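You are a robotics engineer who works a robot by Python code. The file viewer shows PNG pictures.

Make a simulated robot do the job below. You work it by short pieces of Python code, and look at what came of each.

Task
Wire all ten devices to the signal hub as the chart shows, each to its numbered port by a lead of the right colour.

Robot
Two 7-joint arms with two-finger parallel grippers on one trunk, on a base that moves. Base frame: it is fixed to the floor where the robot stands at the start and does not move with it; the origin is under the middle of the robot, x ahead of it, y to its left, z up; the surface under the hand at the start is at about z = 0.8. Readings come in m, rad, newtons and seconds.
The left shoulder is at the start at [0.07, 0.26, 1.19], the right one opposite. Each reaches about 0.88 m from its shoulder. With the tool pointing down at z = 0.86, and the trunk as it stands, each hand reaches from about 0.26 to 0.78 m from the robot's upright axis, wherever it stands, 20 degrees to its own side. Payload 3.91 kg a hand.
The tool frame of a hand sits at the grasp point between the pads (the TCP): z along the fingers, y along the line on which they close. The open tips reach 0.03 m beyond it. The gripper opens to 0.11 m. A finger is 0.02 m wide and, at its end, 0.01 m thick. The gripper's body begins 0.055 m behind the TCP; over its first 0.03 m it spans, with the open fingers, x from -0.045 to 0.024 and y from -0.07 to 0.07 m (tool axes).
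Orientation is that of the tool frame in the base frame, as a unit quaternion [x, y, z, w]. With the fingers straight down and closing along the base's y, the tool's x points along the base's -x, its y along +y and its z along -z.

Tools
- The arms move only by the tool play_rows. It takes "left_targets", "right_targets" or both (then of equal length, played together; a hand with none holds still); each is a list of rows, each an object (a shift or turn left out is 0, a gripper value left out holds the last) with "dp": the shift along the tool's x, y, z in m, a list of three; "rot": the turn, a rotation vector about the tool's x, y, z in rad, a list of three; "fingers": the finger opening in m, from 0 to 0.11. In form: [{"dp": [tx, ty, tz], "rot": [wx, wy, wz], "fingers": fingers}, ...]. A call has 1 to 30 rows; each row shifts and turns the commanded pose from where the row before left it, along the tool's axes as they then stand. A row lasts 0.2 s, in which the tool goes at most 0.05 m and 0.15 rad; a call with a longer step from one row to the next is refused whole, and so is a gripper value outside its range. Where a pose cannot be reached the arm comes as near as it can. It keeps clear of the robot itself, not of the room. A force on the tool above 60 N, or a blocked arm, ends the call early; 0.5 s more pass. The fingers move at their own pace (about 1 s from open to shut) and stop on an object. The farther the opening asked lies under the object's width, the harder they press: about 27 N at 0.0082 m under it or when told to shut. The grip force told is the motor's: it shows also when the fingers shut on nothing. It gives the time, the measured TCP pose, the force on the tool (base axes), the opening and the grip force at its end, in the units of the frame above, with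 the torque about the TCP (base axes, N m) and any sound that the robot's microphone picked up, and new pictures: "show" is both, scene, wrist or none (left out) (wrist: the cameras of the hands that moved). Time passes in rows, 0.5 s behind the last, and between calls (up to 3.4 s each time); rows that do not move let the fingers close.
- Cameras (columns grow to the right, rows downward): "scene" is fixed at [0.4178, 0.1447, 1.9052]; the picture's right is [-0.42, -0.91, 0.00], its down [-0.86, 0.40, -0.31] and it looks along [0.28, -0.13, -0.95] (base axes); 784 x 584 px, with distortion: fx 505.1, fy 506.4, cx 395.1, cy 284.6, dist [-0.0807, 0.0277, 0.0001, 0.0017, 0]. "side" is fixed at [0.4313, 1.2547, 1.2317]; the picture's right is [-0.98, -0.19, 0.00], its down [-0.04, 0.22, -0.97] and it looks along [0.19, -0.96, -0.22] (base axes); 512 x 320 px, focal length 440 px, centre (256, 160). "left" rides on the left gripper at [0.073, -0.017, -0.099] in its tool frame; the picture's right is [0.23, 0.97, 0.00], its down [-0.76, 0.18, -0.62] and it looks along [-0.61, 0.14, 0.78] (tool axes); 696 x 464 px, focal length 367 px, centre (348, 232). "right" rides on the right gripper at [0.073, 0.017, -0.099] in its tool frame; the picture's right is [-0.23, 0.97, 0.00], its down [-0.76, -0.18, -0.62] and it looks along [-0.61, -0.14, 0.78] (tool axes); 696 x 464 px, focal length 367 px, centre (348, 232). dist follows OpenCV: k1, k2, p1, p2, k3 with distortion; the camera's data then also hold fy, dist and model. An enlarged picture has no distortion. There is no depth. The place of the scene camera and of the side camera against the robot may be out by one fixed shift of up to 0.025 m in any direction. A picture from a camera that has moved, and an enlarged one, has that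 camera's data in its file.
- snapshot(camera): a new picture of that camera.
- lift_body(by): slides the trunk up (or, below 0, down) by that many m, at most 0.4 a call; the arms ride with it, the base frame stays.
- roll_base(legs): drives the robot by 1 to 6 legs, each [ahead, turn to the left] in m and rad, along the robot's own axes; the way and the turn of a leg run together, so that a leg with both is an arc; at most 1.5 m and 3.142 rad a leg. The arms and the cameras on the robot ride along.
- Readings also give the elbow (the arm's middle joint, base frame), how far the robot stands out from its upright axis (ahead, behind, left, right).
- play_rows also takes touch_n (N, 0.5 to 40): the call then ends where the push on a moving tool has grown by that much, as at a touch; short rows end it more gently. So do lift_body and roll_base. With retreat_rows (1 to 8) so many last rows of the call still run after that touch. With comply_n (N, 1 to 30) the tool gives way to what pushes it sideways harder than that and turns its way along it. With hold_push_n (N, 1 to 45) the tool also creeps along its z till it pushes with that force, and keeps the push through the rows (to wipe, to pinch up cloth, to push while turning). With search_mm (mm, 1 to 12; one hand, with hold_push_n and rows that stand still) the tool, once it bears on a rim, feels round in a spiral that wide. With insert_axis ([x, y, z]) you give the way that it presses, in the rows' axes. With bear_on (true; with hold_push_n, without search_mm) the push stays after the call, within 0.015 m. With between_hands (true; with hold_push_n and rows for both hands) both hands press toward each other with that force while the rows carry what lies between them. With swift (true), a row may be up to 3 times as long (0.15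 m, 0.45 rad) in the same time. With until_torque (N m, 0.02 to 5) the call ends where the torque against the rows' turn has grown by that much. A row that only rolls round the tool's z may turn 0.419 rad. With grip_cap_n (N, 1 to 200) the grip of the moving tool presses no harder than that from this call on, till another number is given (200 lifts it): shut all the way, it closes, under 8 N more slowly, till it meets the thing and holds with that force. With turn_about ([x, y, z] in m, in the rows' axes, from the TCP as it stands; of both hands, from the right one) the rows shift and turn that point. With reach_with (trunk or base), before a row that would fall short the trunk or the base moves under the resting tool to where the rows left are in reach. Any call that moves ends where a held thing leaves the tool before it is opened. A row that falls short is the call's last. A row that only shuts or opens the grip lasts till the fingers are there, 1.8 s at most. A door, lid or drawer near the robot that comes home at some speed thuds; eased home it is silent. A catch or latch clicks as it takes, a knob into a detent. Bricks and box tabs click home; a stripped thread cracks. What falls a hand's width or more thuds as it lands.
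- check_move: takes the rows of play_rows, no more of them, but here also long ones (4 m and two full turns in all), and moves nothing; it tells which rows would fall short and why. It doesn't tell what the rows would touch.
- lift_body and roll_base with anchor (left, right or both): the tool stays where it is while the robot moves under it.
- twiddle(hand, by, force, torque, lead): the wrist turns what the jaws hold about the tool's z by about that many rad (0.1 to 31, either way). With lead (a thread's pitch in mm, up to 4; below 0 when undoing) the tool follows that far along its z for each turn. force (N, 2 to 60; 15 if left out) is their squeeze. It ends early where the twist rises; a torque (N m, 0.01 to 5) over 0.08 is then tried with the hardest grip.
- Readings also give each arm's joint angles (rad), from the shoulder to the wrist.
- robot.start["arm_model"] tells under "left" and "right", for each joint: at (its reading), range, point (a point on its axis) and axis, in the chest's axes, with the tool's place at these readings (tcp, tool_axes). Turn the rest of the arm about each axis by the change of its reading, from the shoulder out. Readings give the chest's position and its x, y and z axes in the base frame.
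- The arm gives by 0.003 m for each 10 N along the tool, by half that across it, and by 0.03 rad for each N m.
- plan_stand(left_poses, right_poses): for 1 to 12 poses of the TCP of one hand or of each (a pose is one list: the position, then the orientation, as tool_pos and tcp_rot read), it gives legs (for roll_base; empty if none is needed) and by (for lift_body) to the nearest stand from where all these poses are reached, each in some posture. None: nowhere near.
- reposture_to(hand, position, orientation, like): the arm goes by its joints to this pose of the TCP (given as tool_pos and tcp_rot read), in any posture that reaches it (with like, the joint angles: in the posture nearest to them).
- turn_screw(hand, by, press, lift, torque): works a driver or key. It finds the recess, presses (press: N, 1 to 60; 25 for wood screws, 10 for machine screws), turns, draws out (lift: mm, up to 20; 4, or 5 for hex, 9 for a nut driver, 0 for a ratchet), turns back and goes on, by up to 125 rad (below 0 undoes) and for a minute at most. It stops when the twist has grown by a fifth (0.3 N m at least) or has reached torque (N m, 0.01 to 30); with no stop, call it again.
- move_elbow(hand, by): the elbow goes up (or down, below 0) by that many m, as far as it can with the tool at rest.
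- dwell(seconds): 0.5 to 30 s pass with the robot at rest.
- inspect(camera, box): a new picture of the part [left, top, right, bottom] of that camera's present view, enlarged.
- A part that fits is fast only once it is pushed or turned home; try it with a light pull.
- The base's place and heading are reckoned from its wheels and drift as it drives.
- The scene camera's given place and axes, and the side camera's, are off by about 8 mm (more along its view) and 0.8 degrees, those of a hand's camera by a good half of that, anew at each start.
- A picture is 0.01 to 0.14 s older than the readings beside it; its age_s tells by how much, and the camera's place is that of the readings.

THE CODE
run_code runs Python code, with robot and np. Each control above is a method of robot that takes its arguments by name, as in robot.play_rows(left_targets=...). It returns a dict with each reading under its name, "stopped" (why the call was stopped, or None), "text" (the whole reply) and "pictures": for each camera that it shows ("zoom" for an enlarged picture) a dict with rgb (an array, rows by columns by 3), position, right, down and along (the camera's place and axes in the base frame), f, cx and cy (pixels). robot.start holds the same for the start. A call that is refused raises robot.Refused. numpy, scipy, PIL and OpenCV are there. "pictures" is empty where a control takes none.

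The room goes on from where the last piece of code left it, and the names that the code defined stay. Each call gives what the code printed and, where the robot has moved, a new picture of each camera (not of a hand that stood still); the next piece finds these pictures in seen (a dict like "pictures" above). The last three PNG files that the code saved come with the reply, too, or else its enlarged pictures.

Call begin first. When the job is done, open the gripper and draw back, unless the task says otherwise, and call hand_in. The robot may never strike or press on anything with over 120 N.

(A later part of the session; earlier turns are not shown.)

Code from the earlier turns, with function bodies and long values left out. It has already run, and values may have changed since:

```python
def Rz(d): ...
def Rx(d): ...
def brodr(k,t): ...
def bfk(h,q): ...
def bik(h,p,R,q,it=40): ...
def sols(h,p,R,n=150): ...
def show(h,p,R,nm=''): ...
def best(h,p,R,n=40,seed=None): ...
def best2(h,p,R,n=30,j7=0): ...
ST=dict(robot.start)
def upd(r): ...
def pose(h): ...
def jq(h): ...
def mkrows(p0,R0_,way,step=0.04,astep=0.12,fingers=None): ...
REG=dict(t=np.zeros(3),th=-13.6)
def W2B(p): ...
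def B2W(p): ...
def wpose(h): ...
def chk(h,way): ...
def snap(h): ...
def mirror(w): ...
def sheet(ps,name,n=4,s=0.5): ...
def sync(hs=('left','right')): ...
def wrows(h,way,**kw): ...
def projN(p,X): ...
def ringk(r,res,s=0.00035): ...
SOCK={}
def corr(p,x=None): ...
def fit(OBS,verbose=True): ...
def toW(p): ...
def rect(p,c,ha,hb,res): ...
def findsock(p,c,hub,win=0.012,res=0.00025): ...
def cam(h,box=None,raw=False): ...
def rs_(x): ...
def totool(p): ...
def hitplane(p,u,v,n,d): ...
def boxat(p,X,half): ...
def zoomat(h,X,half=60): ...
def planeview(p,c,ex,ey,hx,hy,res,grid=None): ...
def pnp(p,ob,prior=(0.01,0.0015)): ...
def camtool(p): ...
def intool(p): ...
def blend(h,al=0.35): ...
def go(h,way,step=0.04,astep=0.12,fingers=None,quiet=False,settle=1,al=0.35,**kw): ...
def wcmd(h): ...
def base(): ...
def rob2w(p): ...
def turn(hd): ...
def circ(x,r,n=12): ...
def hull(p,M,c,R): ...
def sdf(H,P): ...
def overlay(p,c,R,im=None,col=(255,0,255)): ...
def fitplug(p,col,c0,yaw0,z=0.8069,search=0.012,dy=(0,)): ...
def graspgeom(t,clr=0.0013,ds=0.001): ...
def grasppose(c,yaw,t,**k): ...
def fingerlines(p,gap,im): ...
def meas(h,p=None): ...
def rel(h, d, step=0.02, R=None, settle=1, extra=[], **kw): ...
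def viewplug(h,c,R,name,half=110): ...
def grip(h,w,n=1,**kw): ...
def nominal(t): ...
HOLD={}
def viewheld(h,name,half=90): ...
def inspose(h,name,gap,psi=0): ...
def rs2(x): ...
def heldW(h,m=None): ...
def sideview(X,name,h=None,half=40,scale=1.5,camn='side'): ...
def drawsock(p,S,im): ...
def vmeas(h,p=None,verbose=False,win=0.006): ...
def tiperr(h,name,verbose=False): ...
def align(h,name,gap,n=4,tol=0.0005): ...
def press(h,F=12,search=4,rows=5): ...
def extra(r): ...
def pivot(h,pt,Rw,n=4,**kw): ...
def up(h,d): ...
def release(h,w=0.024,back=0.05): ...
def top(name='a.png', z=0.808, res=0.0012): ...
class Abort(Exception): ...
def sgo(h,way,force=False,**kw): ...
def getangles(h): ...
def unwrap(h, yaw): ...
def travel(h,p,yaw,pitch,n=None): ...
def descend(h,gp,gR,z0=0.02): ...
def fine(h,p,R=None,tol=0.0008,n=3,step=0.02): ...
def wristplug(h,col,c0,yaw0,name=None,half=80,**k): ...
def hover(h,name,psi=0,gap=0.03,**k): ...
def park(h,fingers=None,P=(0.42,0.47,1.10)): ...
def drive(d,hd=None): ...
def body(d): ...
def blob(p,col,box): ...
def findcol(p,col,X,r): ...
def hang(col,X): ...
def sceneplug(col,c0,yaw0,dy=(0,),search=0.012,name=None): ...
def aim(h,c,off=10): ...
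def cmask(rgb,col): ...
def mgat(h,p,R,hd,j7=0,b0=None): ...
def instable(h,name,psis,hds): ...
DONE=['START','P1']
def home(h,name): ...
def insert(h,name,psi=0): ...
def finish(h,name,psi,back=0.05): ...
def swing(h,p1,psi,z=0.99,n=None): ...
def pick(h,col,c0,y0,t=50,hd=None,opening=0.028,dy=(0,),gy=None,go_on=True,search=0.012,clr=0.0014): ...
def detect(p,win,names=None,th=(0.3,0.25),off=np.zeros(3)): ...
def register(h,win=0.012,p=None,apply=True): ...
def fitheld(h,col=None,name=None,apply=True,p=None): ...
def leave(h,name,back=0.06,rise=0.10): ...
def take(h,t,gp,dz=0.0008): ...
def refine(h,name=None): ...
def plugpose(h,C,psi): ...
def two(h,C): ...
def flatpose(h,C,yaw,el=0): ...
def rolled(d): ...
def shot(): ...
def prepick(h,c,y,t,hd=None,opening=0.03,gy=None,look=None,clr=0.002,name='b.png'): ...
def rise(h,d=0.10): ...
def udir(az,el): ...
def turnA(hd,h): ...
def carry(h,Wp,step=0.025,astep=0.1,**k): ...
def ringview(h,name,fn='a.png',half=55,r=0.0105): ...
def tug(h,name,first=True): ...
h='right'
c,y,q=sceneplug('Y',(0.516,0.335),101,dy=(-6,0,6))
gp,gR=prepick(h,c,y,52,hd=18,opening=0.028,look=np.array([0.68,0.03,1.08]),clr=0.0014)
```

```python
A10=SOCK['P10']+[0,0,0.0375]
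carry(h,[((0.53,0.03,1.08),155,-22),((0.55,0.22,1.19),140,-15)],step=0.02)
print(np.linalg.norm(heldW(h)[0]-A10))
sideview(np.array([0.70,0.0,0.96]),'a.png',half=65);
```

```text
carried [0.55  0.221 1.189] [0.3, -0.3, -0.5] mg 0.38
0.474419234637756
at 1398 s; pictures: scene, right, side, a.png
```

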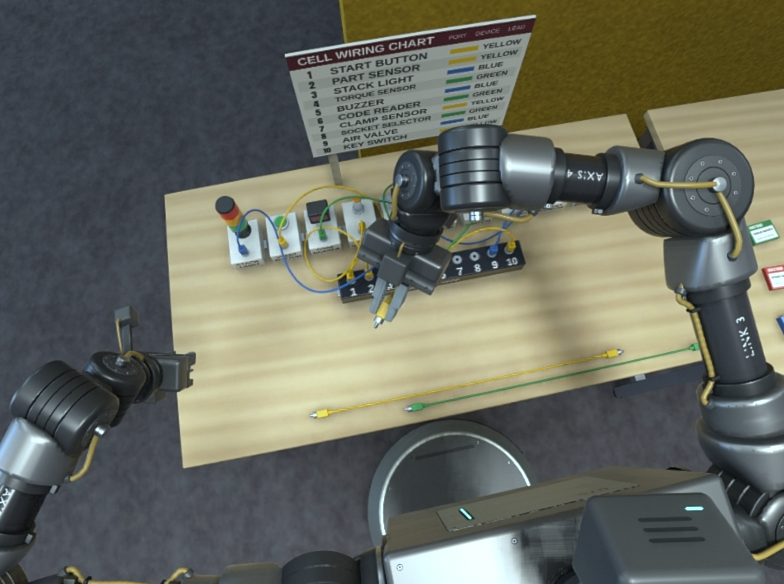

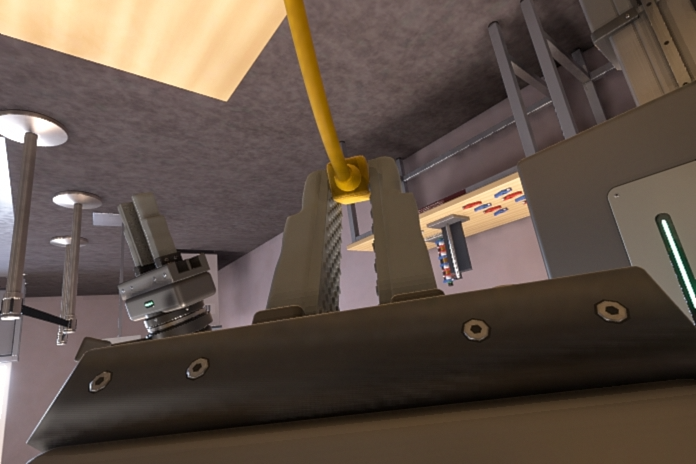

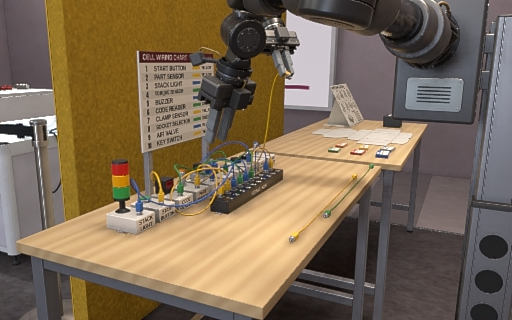

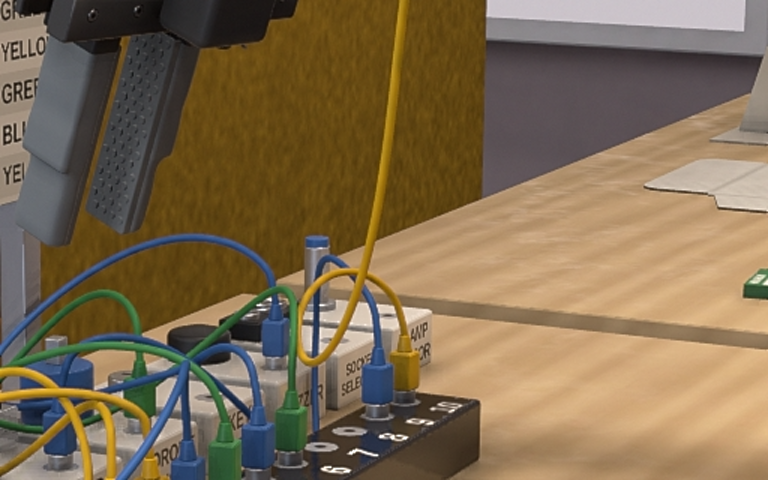

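```python
Wp=[((0.61,0.22,1.30),135,-5),((0.73,0.21,1.30),135,-12),((0.78,0.12,1.22),155,-40),((0.80,0.02,1.13),175,-62)]
print([round(float(mgat(h,*flatpose(h,C,yw,el),0,-.3)),2) for C,yw,el in Wp],[round(float(np.linalg.norm(np.array(C)-A10)),2) for C,_,_ in Wp])
carry(h,Wp[:2],step=0.015)
sideview(np.array([0.76,0.0,0.98]),'a.png',half=65)
carry(h,Wp[2:],step=0.015)
sideview(np.array([0.80,0.0,0.98]),'b.png',half=65);
```

```text
[0.38, -1.0, 0.01, 0.31] [0.54, 0.52, 0.41, 0.28]
CHECK right hand would fall short: row 2 (row 2: the arm is stretched; short by 0.014 m and 0.017 rad; the last pose is in reach with the trunk moved by 0.1 m; with reach_with the robot looks for a place from which the rows are in reach)
Traceback (most recent call last):
  File "code149", line 3, in <module>
    carry(h,Wp[:2],step=0.015)
    ~~~~~^^^^^^^^^^^^^^^^^^^^^
  File "code113", line 3, in carry
    r=sgo(h,way,step=step,astep=astep,**k);print('carried',heldW(h,wpose(h))[0].round(3),ST[h+'_force'],'mg %.2f'%margin(h,jq(h)));return r
  File "code31", line 6, in sgo
    if not force: raise Abort('reach')
                  ^^^^^^^^^^^^^^^^^^^^
Abort: reach
at 1398 s; pictures: scene, side
```

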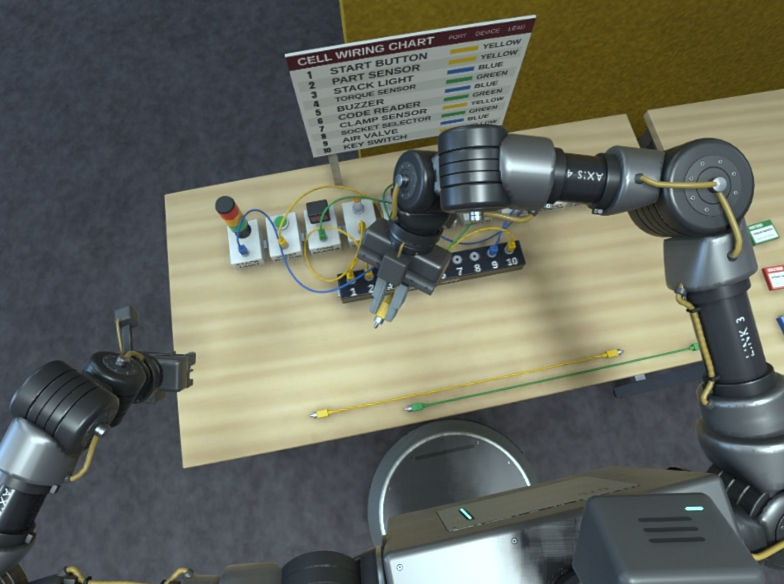

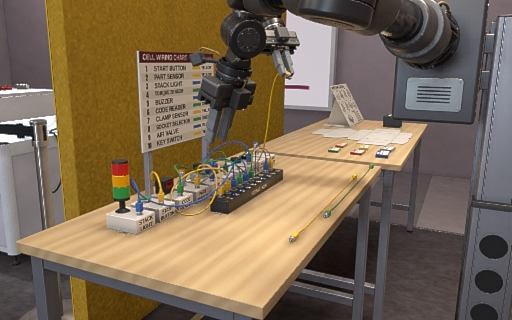

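```python
turnA(12,h)
Wp=[((0.61,0.22,1.30),128,-5),((0.73,0.20,1.29),125,-12),((0.78,0.11,1.21),150,-40),((0.80,0.02,1.13),175,-62)]
print([round(float(mgat(h,*flatpose(h,C,yw,el),12,-.3)),2) for C,yw,el in Wp],[round(float(np.linalg.norm(np.array(C)-A10)),2) for C,_,_ in Wp])
carry(h,Wp[:2],step=0.015)
sideview(np.array([0.76,0.0,0.98]),'a.png',half=65)
carry(h,Wp[2:],step=0.015)
sideview(np.array([0.80,0.0,0.98]),'b.png',half=65);
```

```text
base (array([0.1321, 0.0992]), np.float64(12.289015481947725)) None [0.5587 0.2138 1.2118]
[0.75, 0.46, -1.0, 0.33] [0.54, 0.5, 0.39, 0.28]
carried [0.73  0.199 1.29 ] [0.5, 0.6, -1.6] mg 0.43
carried [0.8   0.018 1.13 ] [-0.8, 1.0, -0.8] mg 0.33
at 1410 s; pictures: scene, right, left, side, a.png, b.png
```

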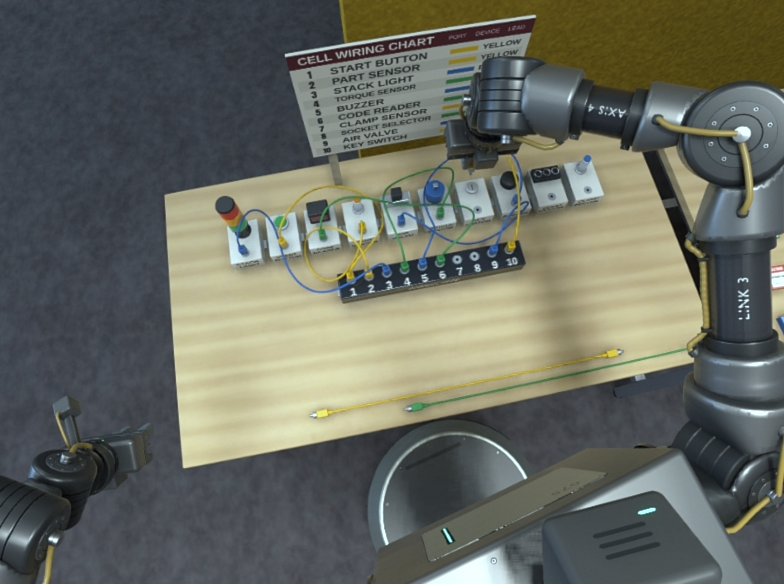

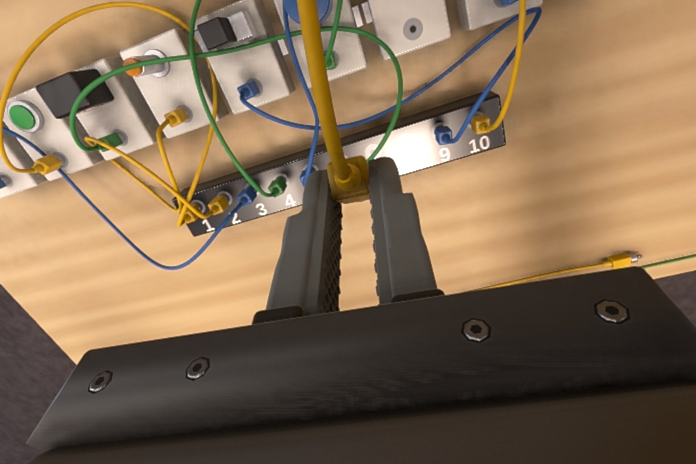

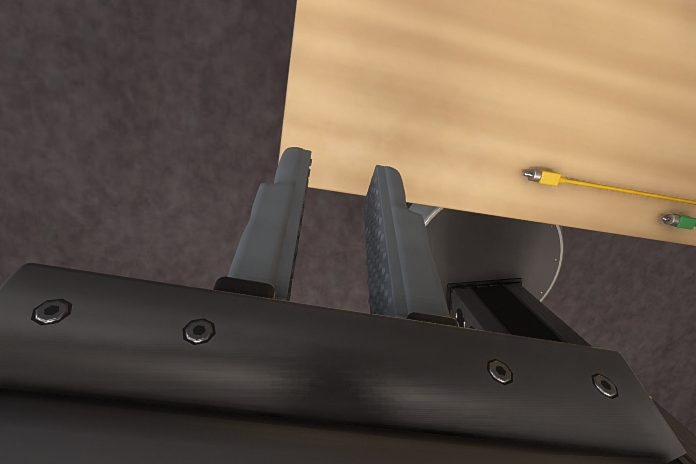

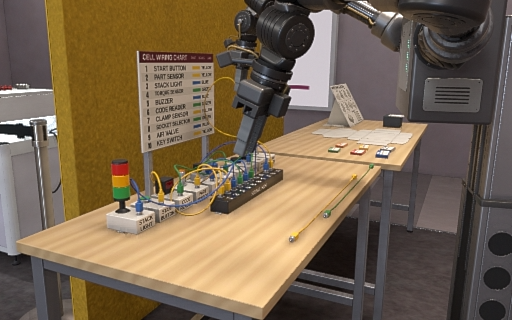

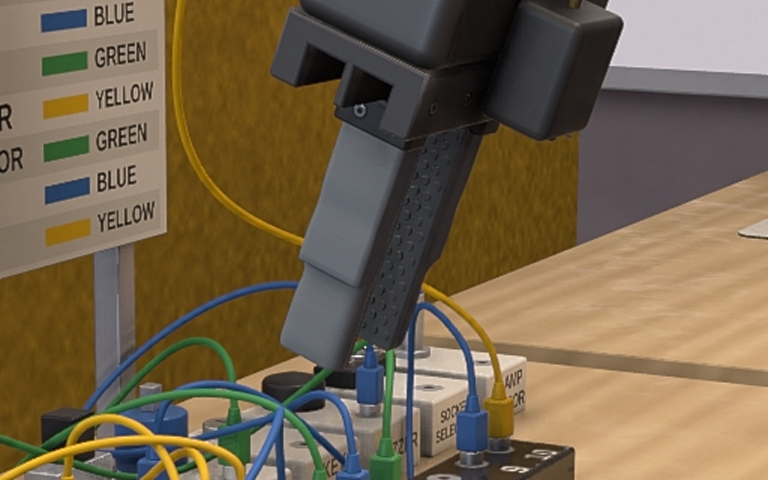

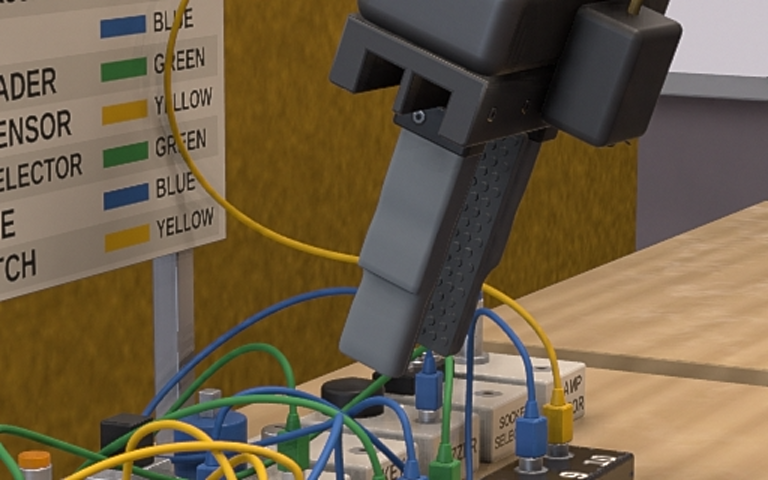

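```python
instable(h,'KEY',[-10,0,10,20],[-12,-5,2,10])
carry(h,[((0.80,-0.03,1.06),180,-76)],step=0.015)
turnA(-3,h)
sgo(h,[plugpose(h,(0.80,-0.046,1.01),5)],step=0.015,astep=0.08)
register(h,win=0.016)
refine(h,'a.png')
sideview(np.array([0.82,-0.03,0.95]),'b.png',h,half=60);
```

```text
KEY hd [-12, -5, 2, 10]
 psi -10 [0.39, 0.57, 0.65, 0.52]
 psi 0 [0.46, 0.64, 0.68, 0.62]
 psi 10 [0.51, 0.69, 0.77, 0.77]
 psi 20 [0.54, 0.73, 0.84, 0.86]
carried [ 0.8  -0.03  1.06] [-0.1, -0.2, -0.3] mg 0.38
base (array([0.1327, 0.0966]), np.float64(-2.665182970966759)) None [ 0.7872 -0.0286  1.0812]
register ['P8', 'SELECT'] shift mm [-0.2  0.5 -0.3] yaw -0.14 px 0.01 
held fit dy -0.81 dz 0.39 pitch -1.8 scores 0.54 0.74
at 1416 s; pictures: scene, right, left, side, a.png, b.png
```

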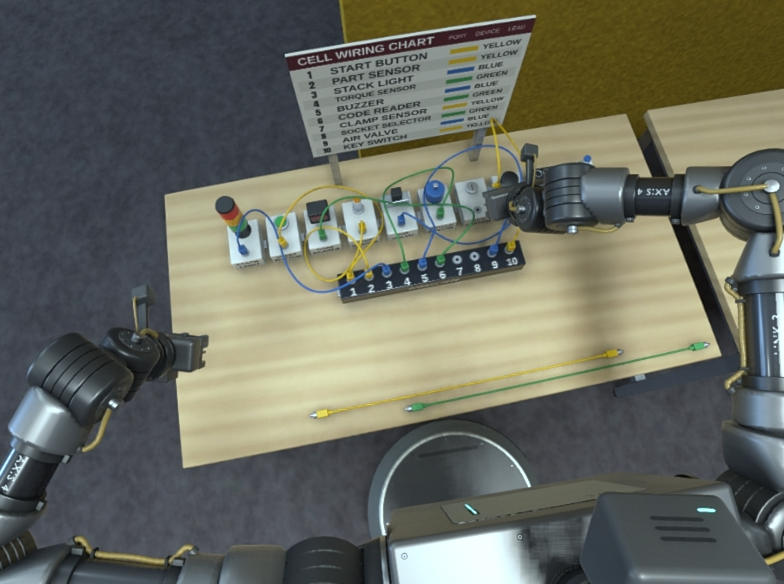

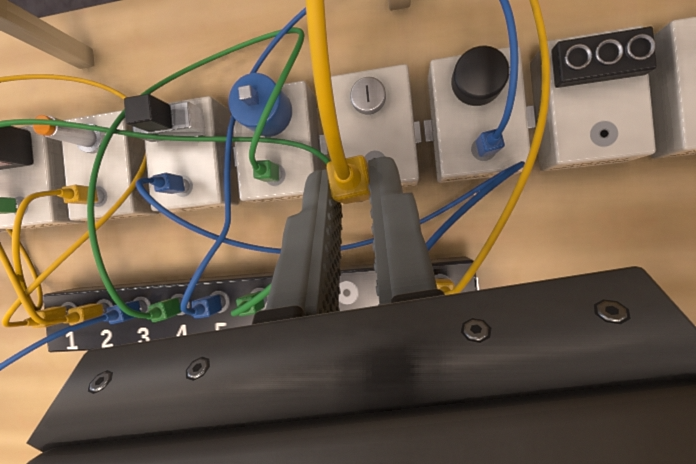

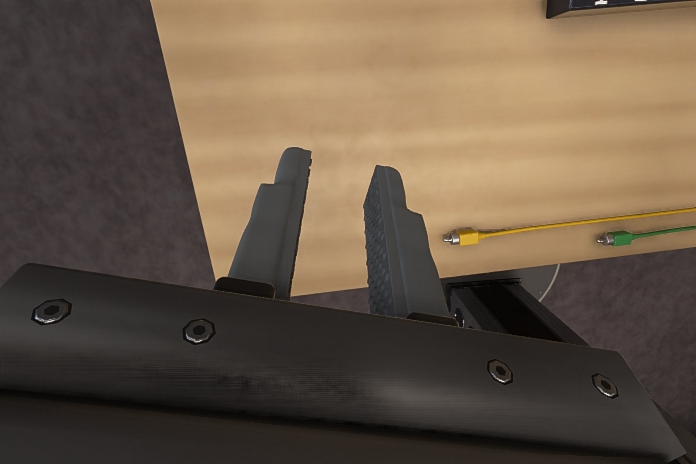

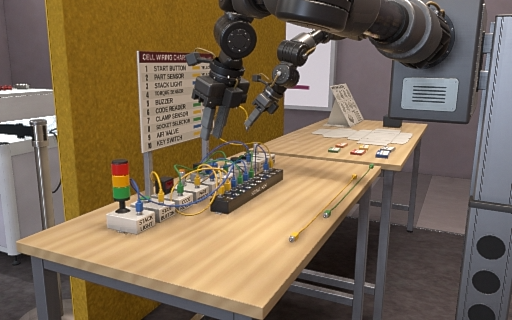

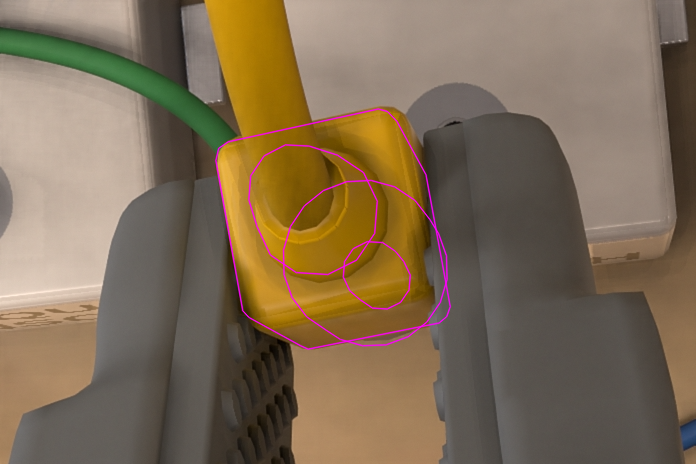

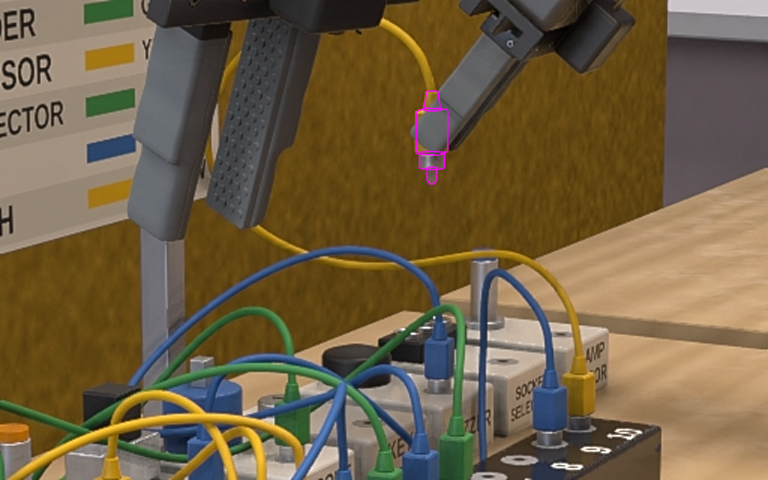

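```python
hover(h,'KEY',-10,0.10)
ip,iR=inspose(h,'KEY',0.02,-10)
r=go(h,[(ip,iR)],step=0.008,touch_n=4);print(r['stopped'])
print(tiperr(h,'KEY',True))
sideview(np.array([0.79,-0.04,0.90]),'b.png',h,half=40);
```

```text
right at [ 0.8164 -0.0427  0.9078] err mm [-0.1  0.3  0.5] deg 0.2 mg 0.39 F [-0.3, 0.8, 0.4] gap 0.0139
None
vmeas: no sockets
(array([-0.0006,  0.0006,  0.0199]), array([ 0.0001, -0.0025, -1.    ]))
at 1422 s; pictures: scene, right, side, b.png
```

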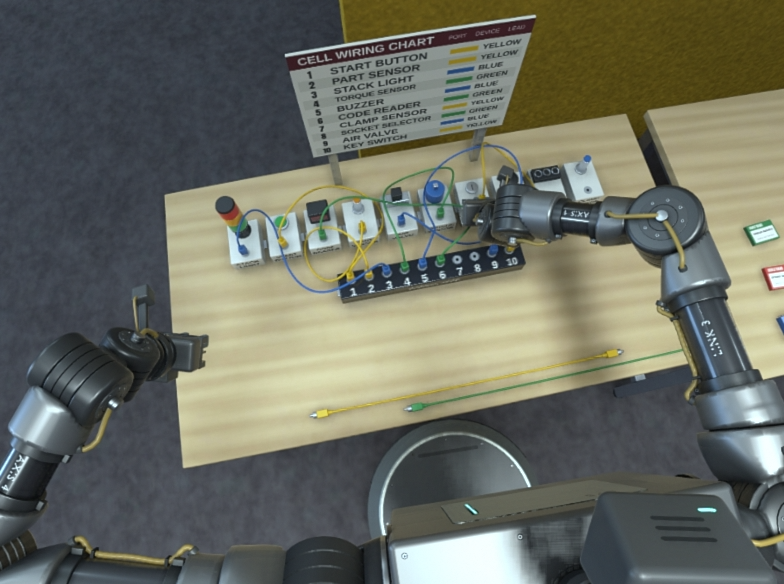

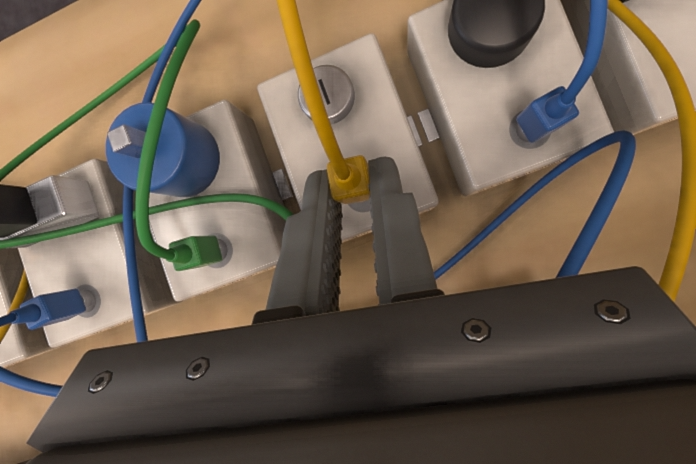

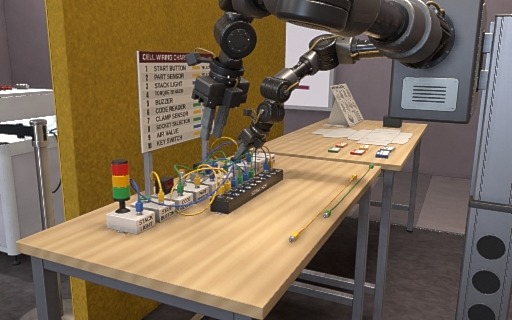

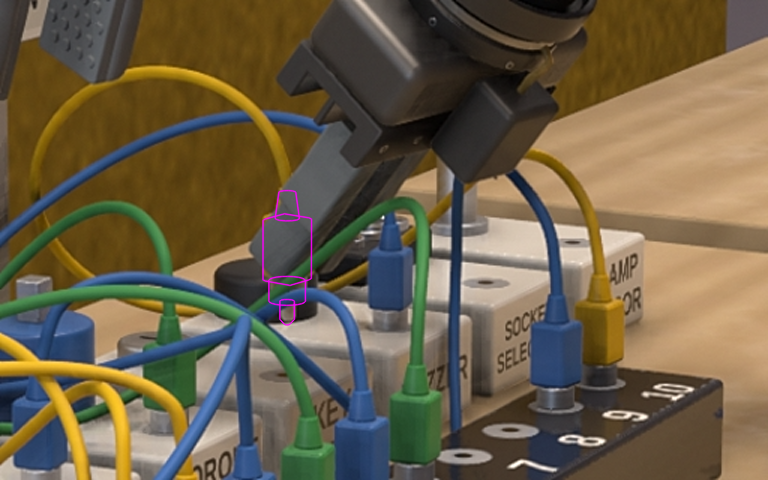

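```python
ringview(h,'KEY','a.png')
rel(h,Rz(-10)@np.array([-0.028,0,0.012]),step=0.01,settle=2)
register(h,win=0.005)
m,Rm=meas(h);print('meas-kin',(m-wpose(h)[0])*1000)
ringview(h,'KEY','b.png')
print(ST[h+'_force'])
```

```text
register: too few {}
meas-kin [-0.1201 -0.0146 -0.2516]
[-0.5, 0.2, -0.1]
at 1423 s; pictures: scene, right, side, a.png, b.png
```

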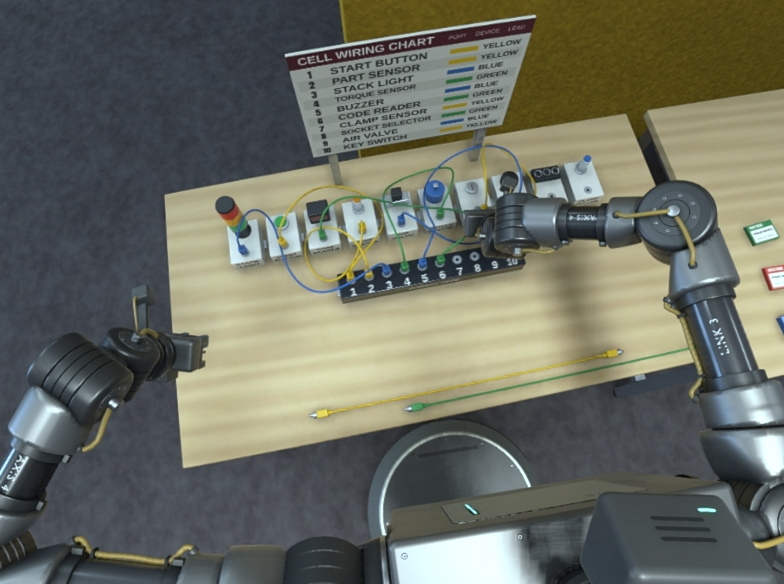

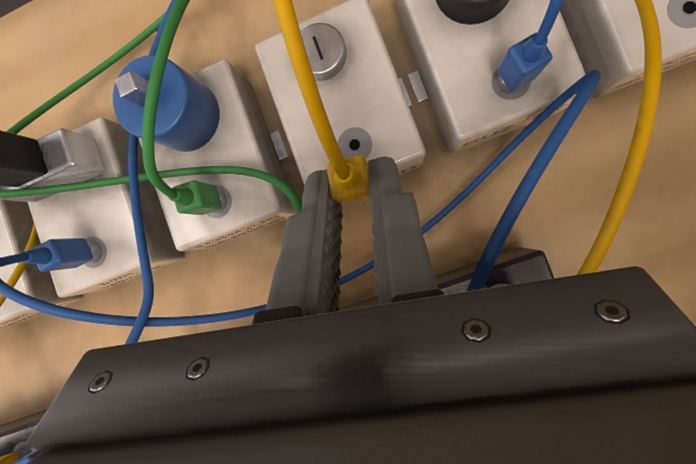

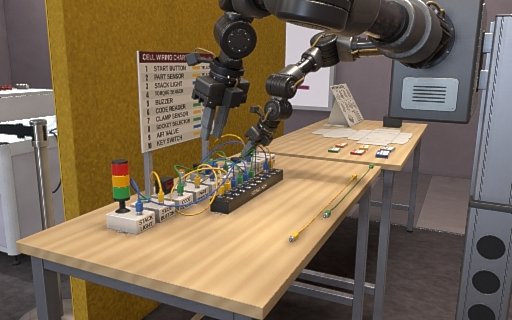

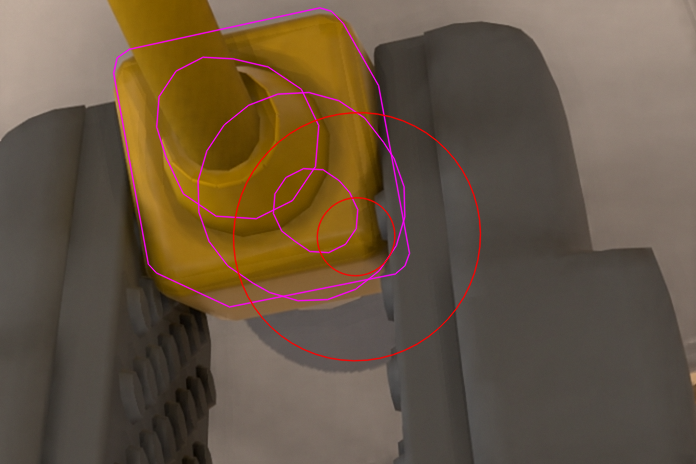

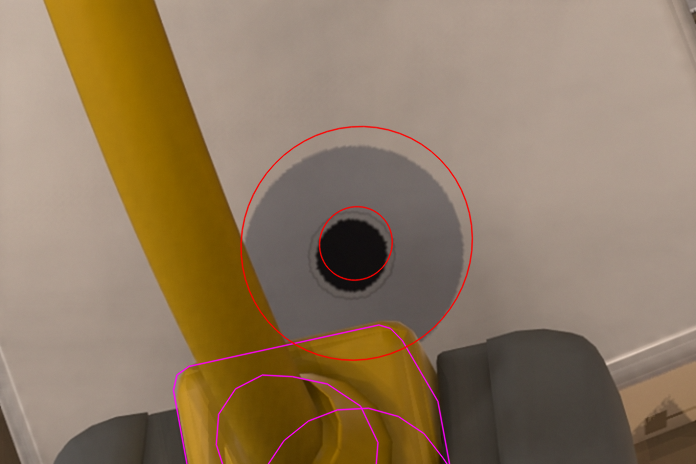

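```python
def regone(h,name,n=3):
    D=[]
    for i in range(n):
        p=zoomat(h,SOCK[name],55);X,s,u=findsock(p,SOCK[name],name[1].isdigit(),0.004)
        m,Rm=camtool(p);k=wpose(h)[0]
        if X is not None and min(s)>0.3:D.append(SOCK[name]-X+0.5*(m-k));print((1000*(SOCK[name]-X)).round(2),(1000*(m-k)).round(2),np.round(s,2))
    return np.mean(D,0)
d=regone(h,'KEY');print(d*1000)
```

```text
[ 1.17 -1.07  0.  ] [-0.24 -0.03 -0.5 ] [0.34 0.88]
[ 1.18 -1.07  0.  ] [-0.24 -0.03 -0.5 ] [0.34 0.88]
[ 1.18 -1.07  0.  ] [-0.24 -0.03 -0.5 ] [0.34 0.88]
[ 1.0562 -1.0883 -0.2516]
at 1423 s; pictures: 1918_zoom.png, 1920_zoom.png, 1922_zoom.png
```

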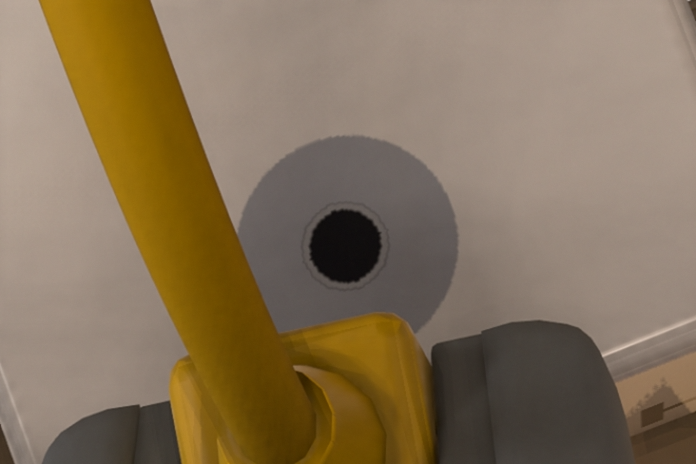

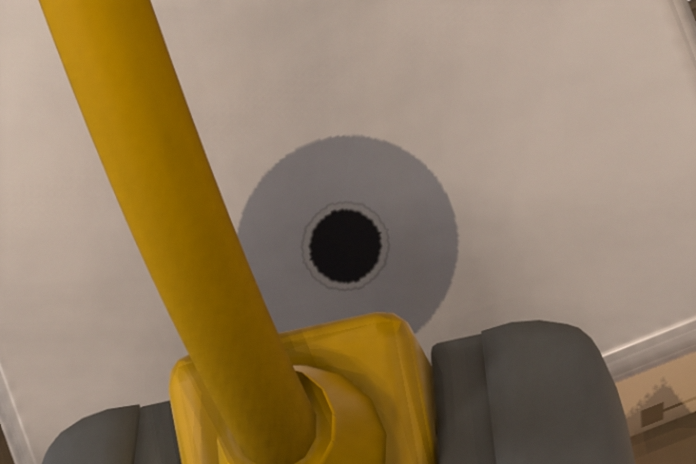

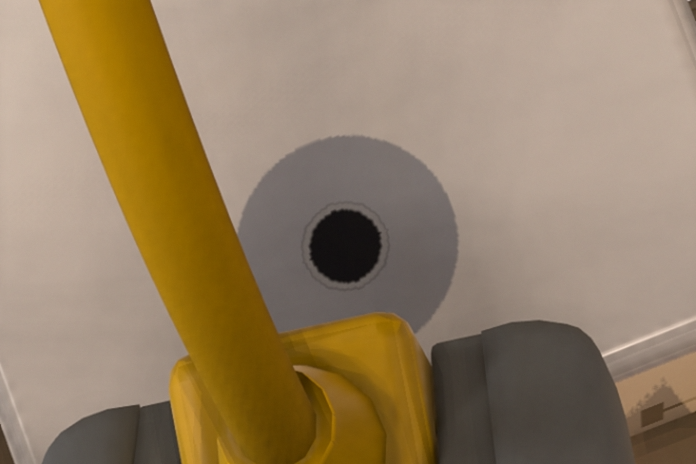

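```python
def shiftreg(d):
    REG['t']=REG['t']-Rz(REG['th'])@np.r_[d[:2],0];sync()
shiftreg(np.array([0.001,-0.0008,0]))
ip,iR=inspose(h,'KEY',0.012,-10)
go(h,[(ip+[0,0,0.012],iR),(ip,iR)],step=0.008,quiet=True)
e=align(h,'KEY',0.006)
ringview(h,'KEY','a.png',r=0.0099)
```

```text
vmeas: no sockets
tip-sock mm [-0.24  0.69  5.38] axis [ 0.001 -0.002 -1.   ]
at 1427 s; pictures: scene, right, side, a.png
```

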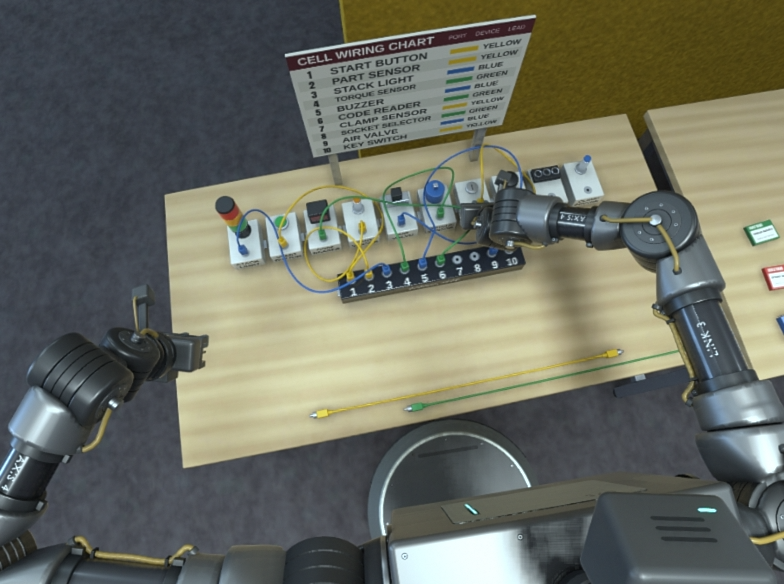

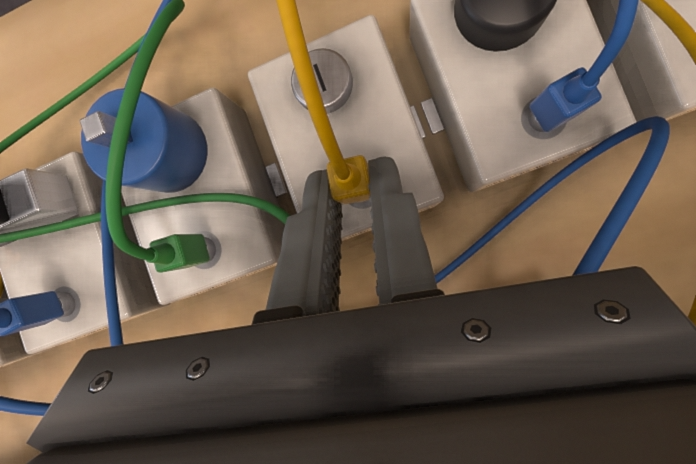

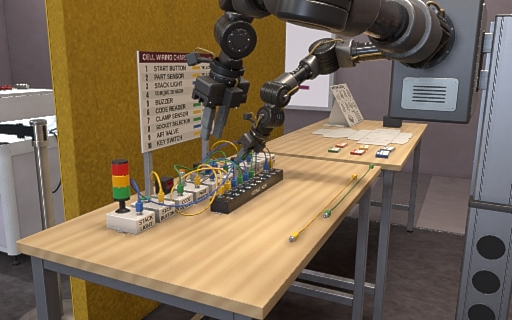

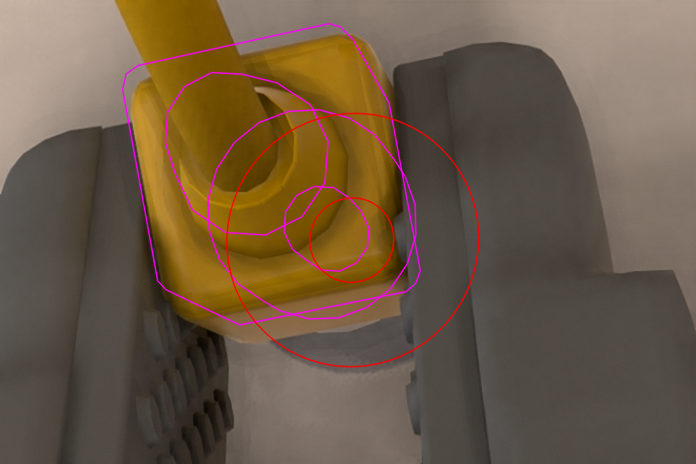

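```python
rel(h,np.array([0.0007,-0.0003,-0.002]),step=0.003)
r=press(h,F=9,search=0,rows=9);e,ax=tiperr(h,'KEY');print('pre-push',(e*1000).round(1),ax.round(3),ST[h+'_force'],extra(r))
assert e[2]<-0.0018
ok,e=home(h,'KEY')
assert ok
leave(h,'KEY',back=0.06,rise=0)
sideview(np.array([0.79,-0.04,0.91]),'b.png',half=45);
```

```text
pre-push [ 2.2  0.2 -5.1] [ 0.009 -0.005 -1.   ] [-1.9, -1.1, 8.0] 
push 16 [ 1.7  0.9 -9.6] [ 0.014 -0.004 -1.   ] [-1.8, -0.1, 16.6] heard: snap
tug [-0.64, -0.03, -2.27] tip [ 1.7  1.4 -9.4] 
released 0.024 [0.2, 0.6, -0.1]
at 1438 s; pictures: scene, right, side, b.png
```

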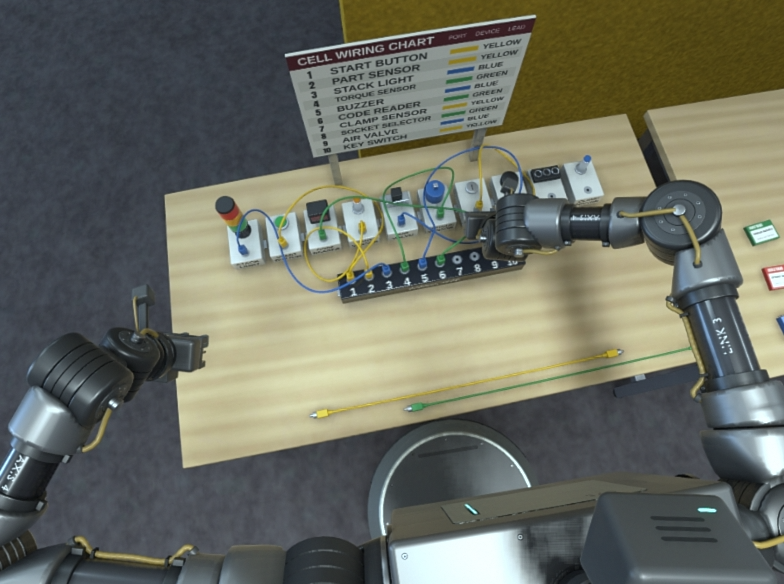

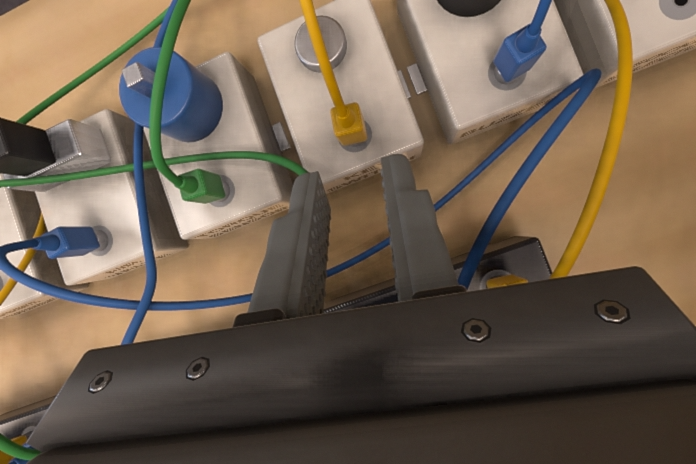

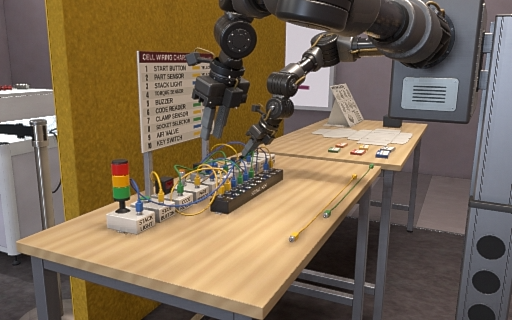

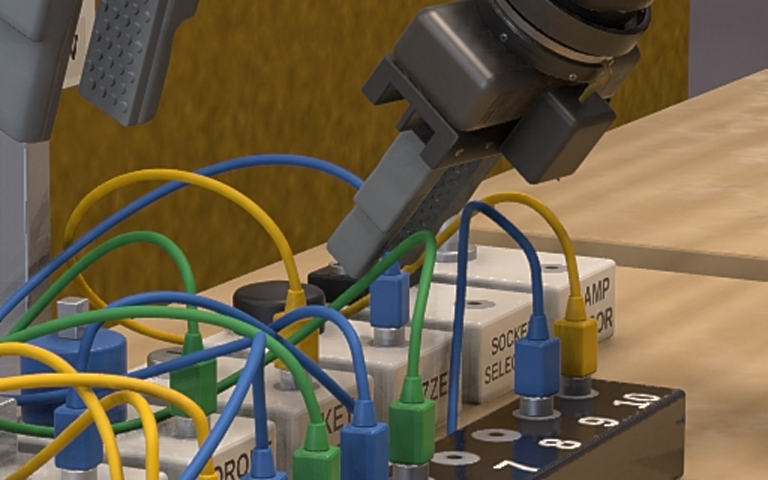

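```python
rise(h,0.11);park(h);top();print(DONE)
```

```text
['START', 'P1', 'P9', 'AIR', 'PART', 'P2', 'CODE', 'P6', 'P3', 'STACK', 'P4', 'TORQUE', 'P5', 'BUZZER', 'P10', 'KEY']
at 1446 s; pictures: scene, right, side, a.png
```

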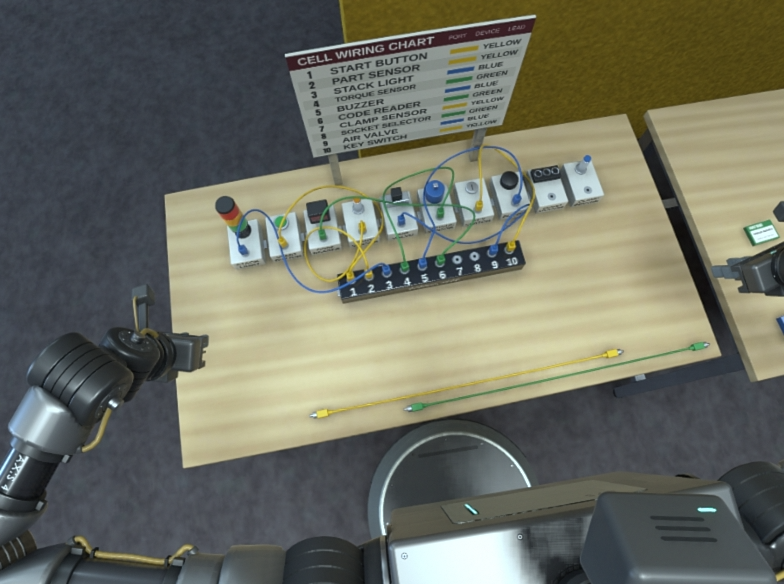

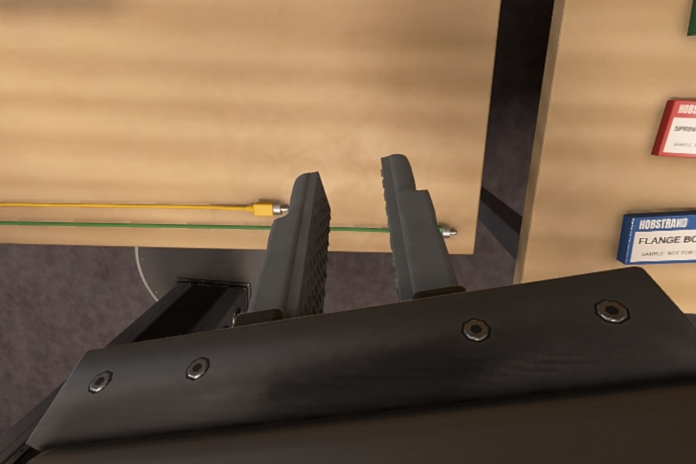

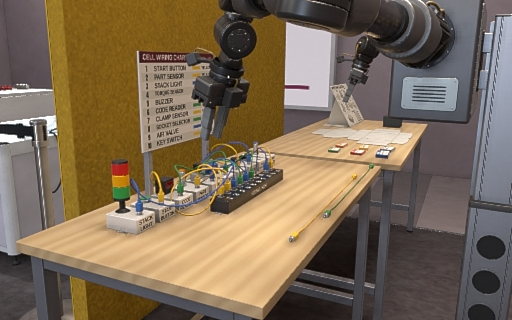

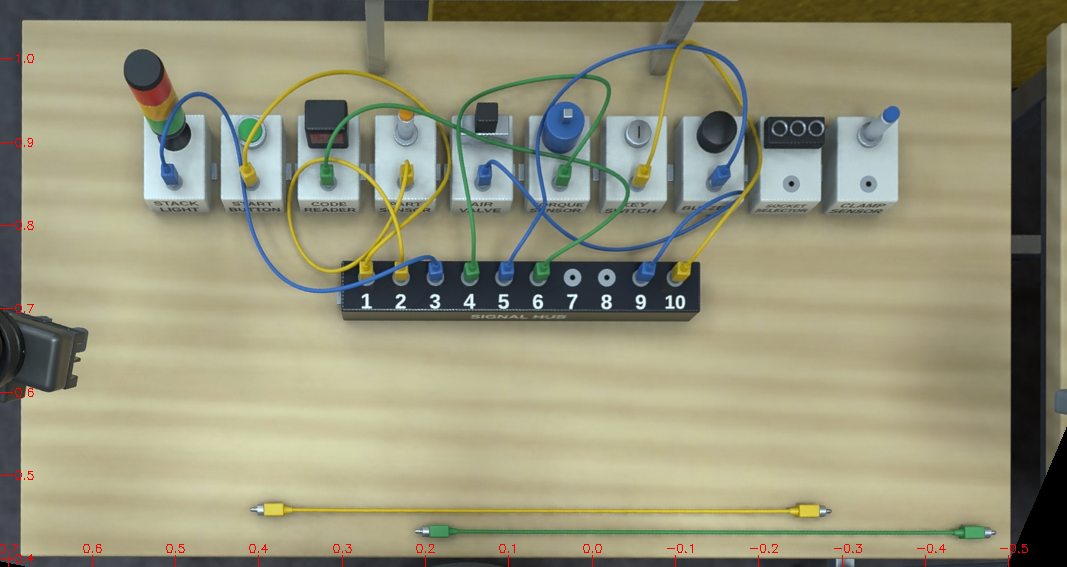

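```python
h='right'
c,y,q=sceneplug('G',(0.432,0.185),90,name='a.png');print(c,y,q)
gp,gR=grasppose(c,y,50,clr=0.0014)
hds=[-10,0,10,20,30]
print([round(float(mgat(h,gp,gR,hd,-.3)),2) for hd in hds])
HOLD[h]=nominal(50)
instable(h,'P8',[-5,5,12],[-15,-8,0,8])
print(ST['chest position'],[ (k,ST[k]) for k in ST if 'stands' in k])
```

```text
[0.4328 0.1829 0.8076] 89.43603638840246 0.9931994984978586
[0.64, 0.56, 0.45, 0.36, 0.28]
P8 hd [-15, -8, 0, 8]
 psi -5 [0.45, 0.49, 0.38, 0.32]
 psi 5 [0.52, 0.58, 0.55, 0.49]
 psi 12 [0.57, 0.68, 0.67, 0.59]
[0.1546, 0.0632, 1.277] [('stands out', [0.486, 0.284, 0.703, 0.703])]
at 1446 s; pictures: a.png
```

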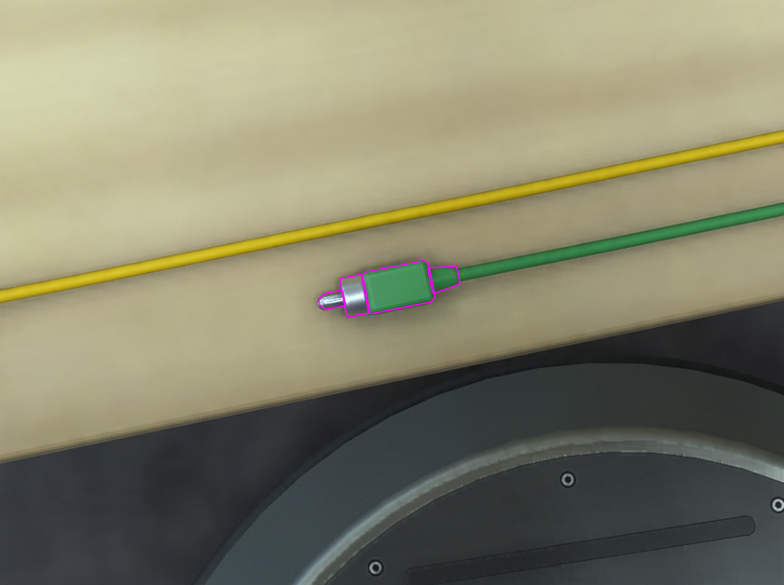

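```python
gp,gR=prepick(h,c,y,50,hd=-2.7,opening=0.022,look=np.array([0.70,-0.12,1.10]),clr=0.0014)
sideview(c,'a.png',half=35);
```

```text
register ['P7', 'P8', 'SELECT'] shift mm [-0.3  0.6 -0.4] yaw 0.03 px 0.03 
at grasp, err mm [-0.1  0.1 -0.2] F [0.7, 0.4, -0.8]
at 1458 s; pictures: scene, right, side, b.png, a.png
```

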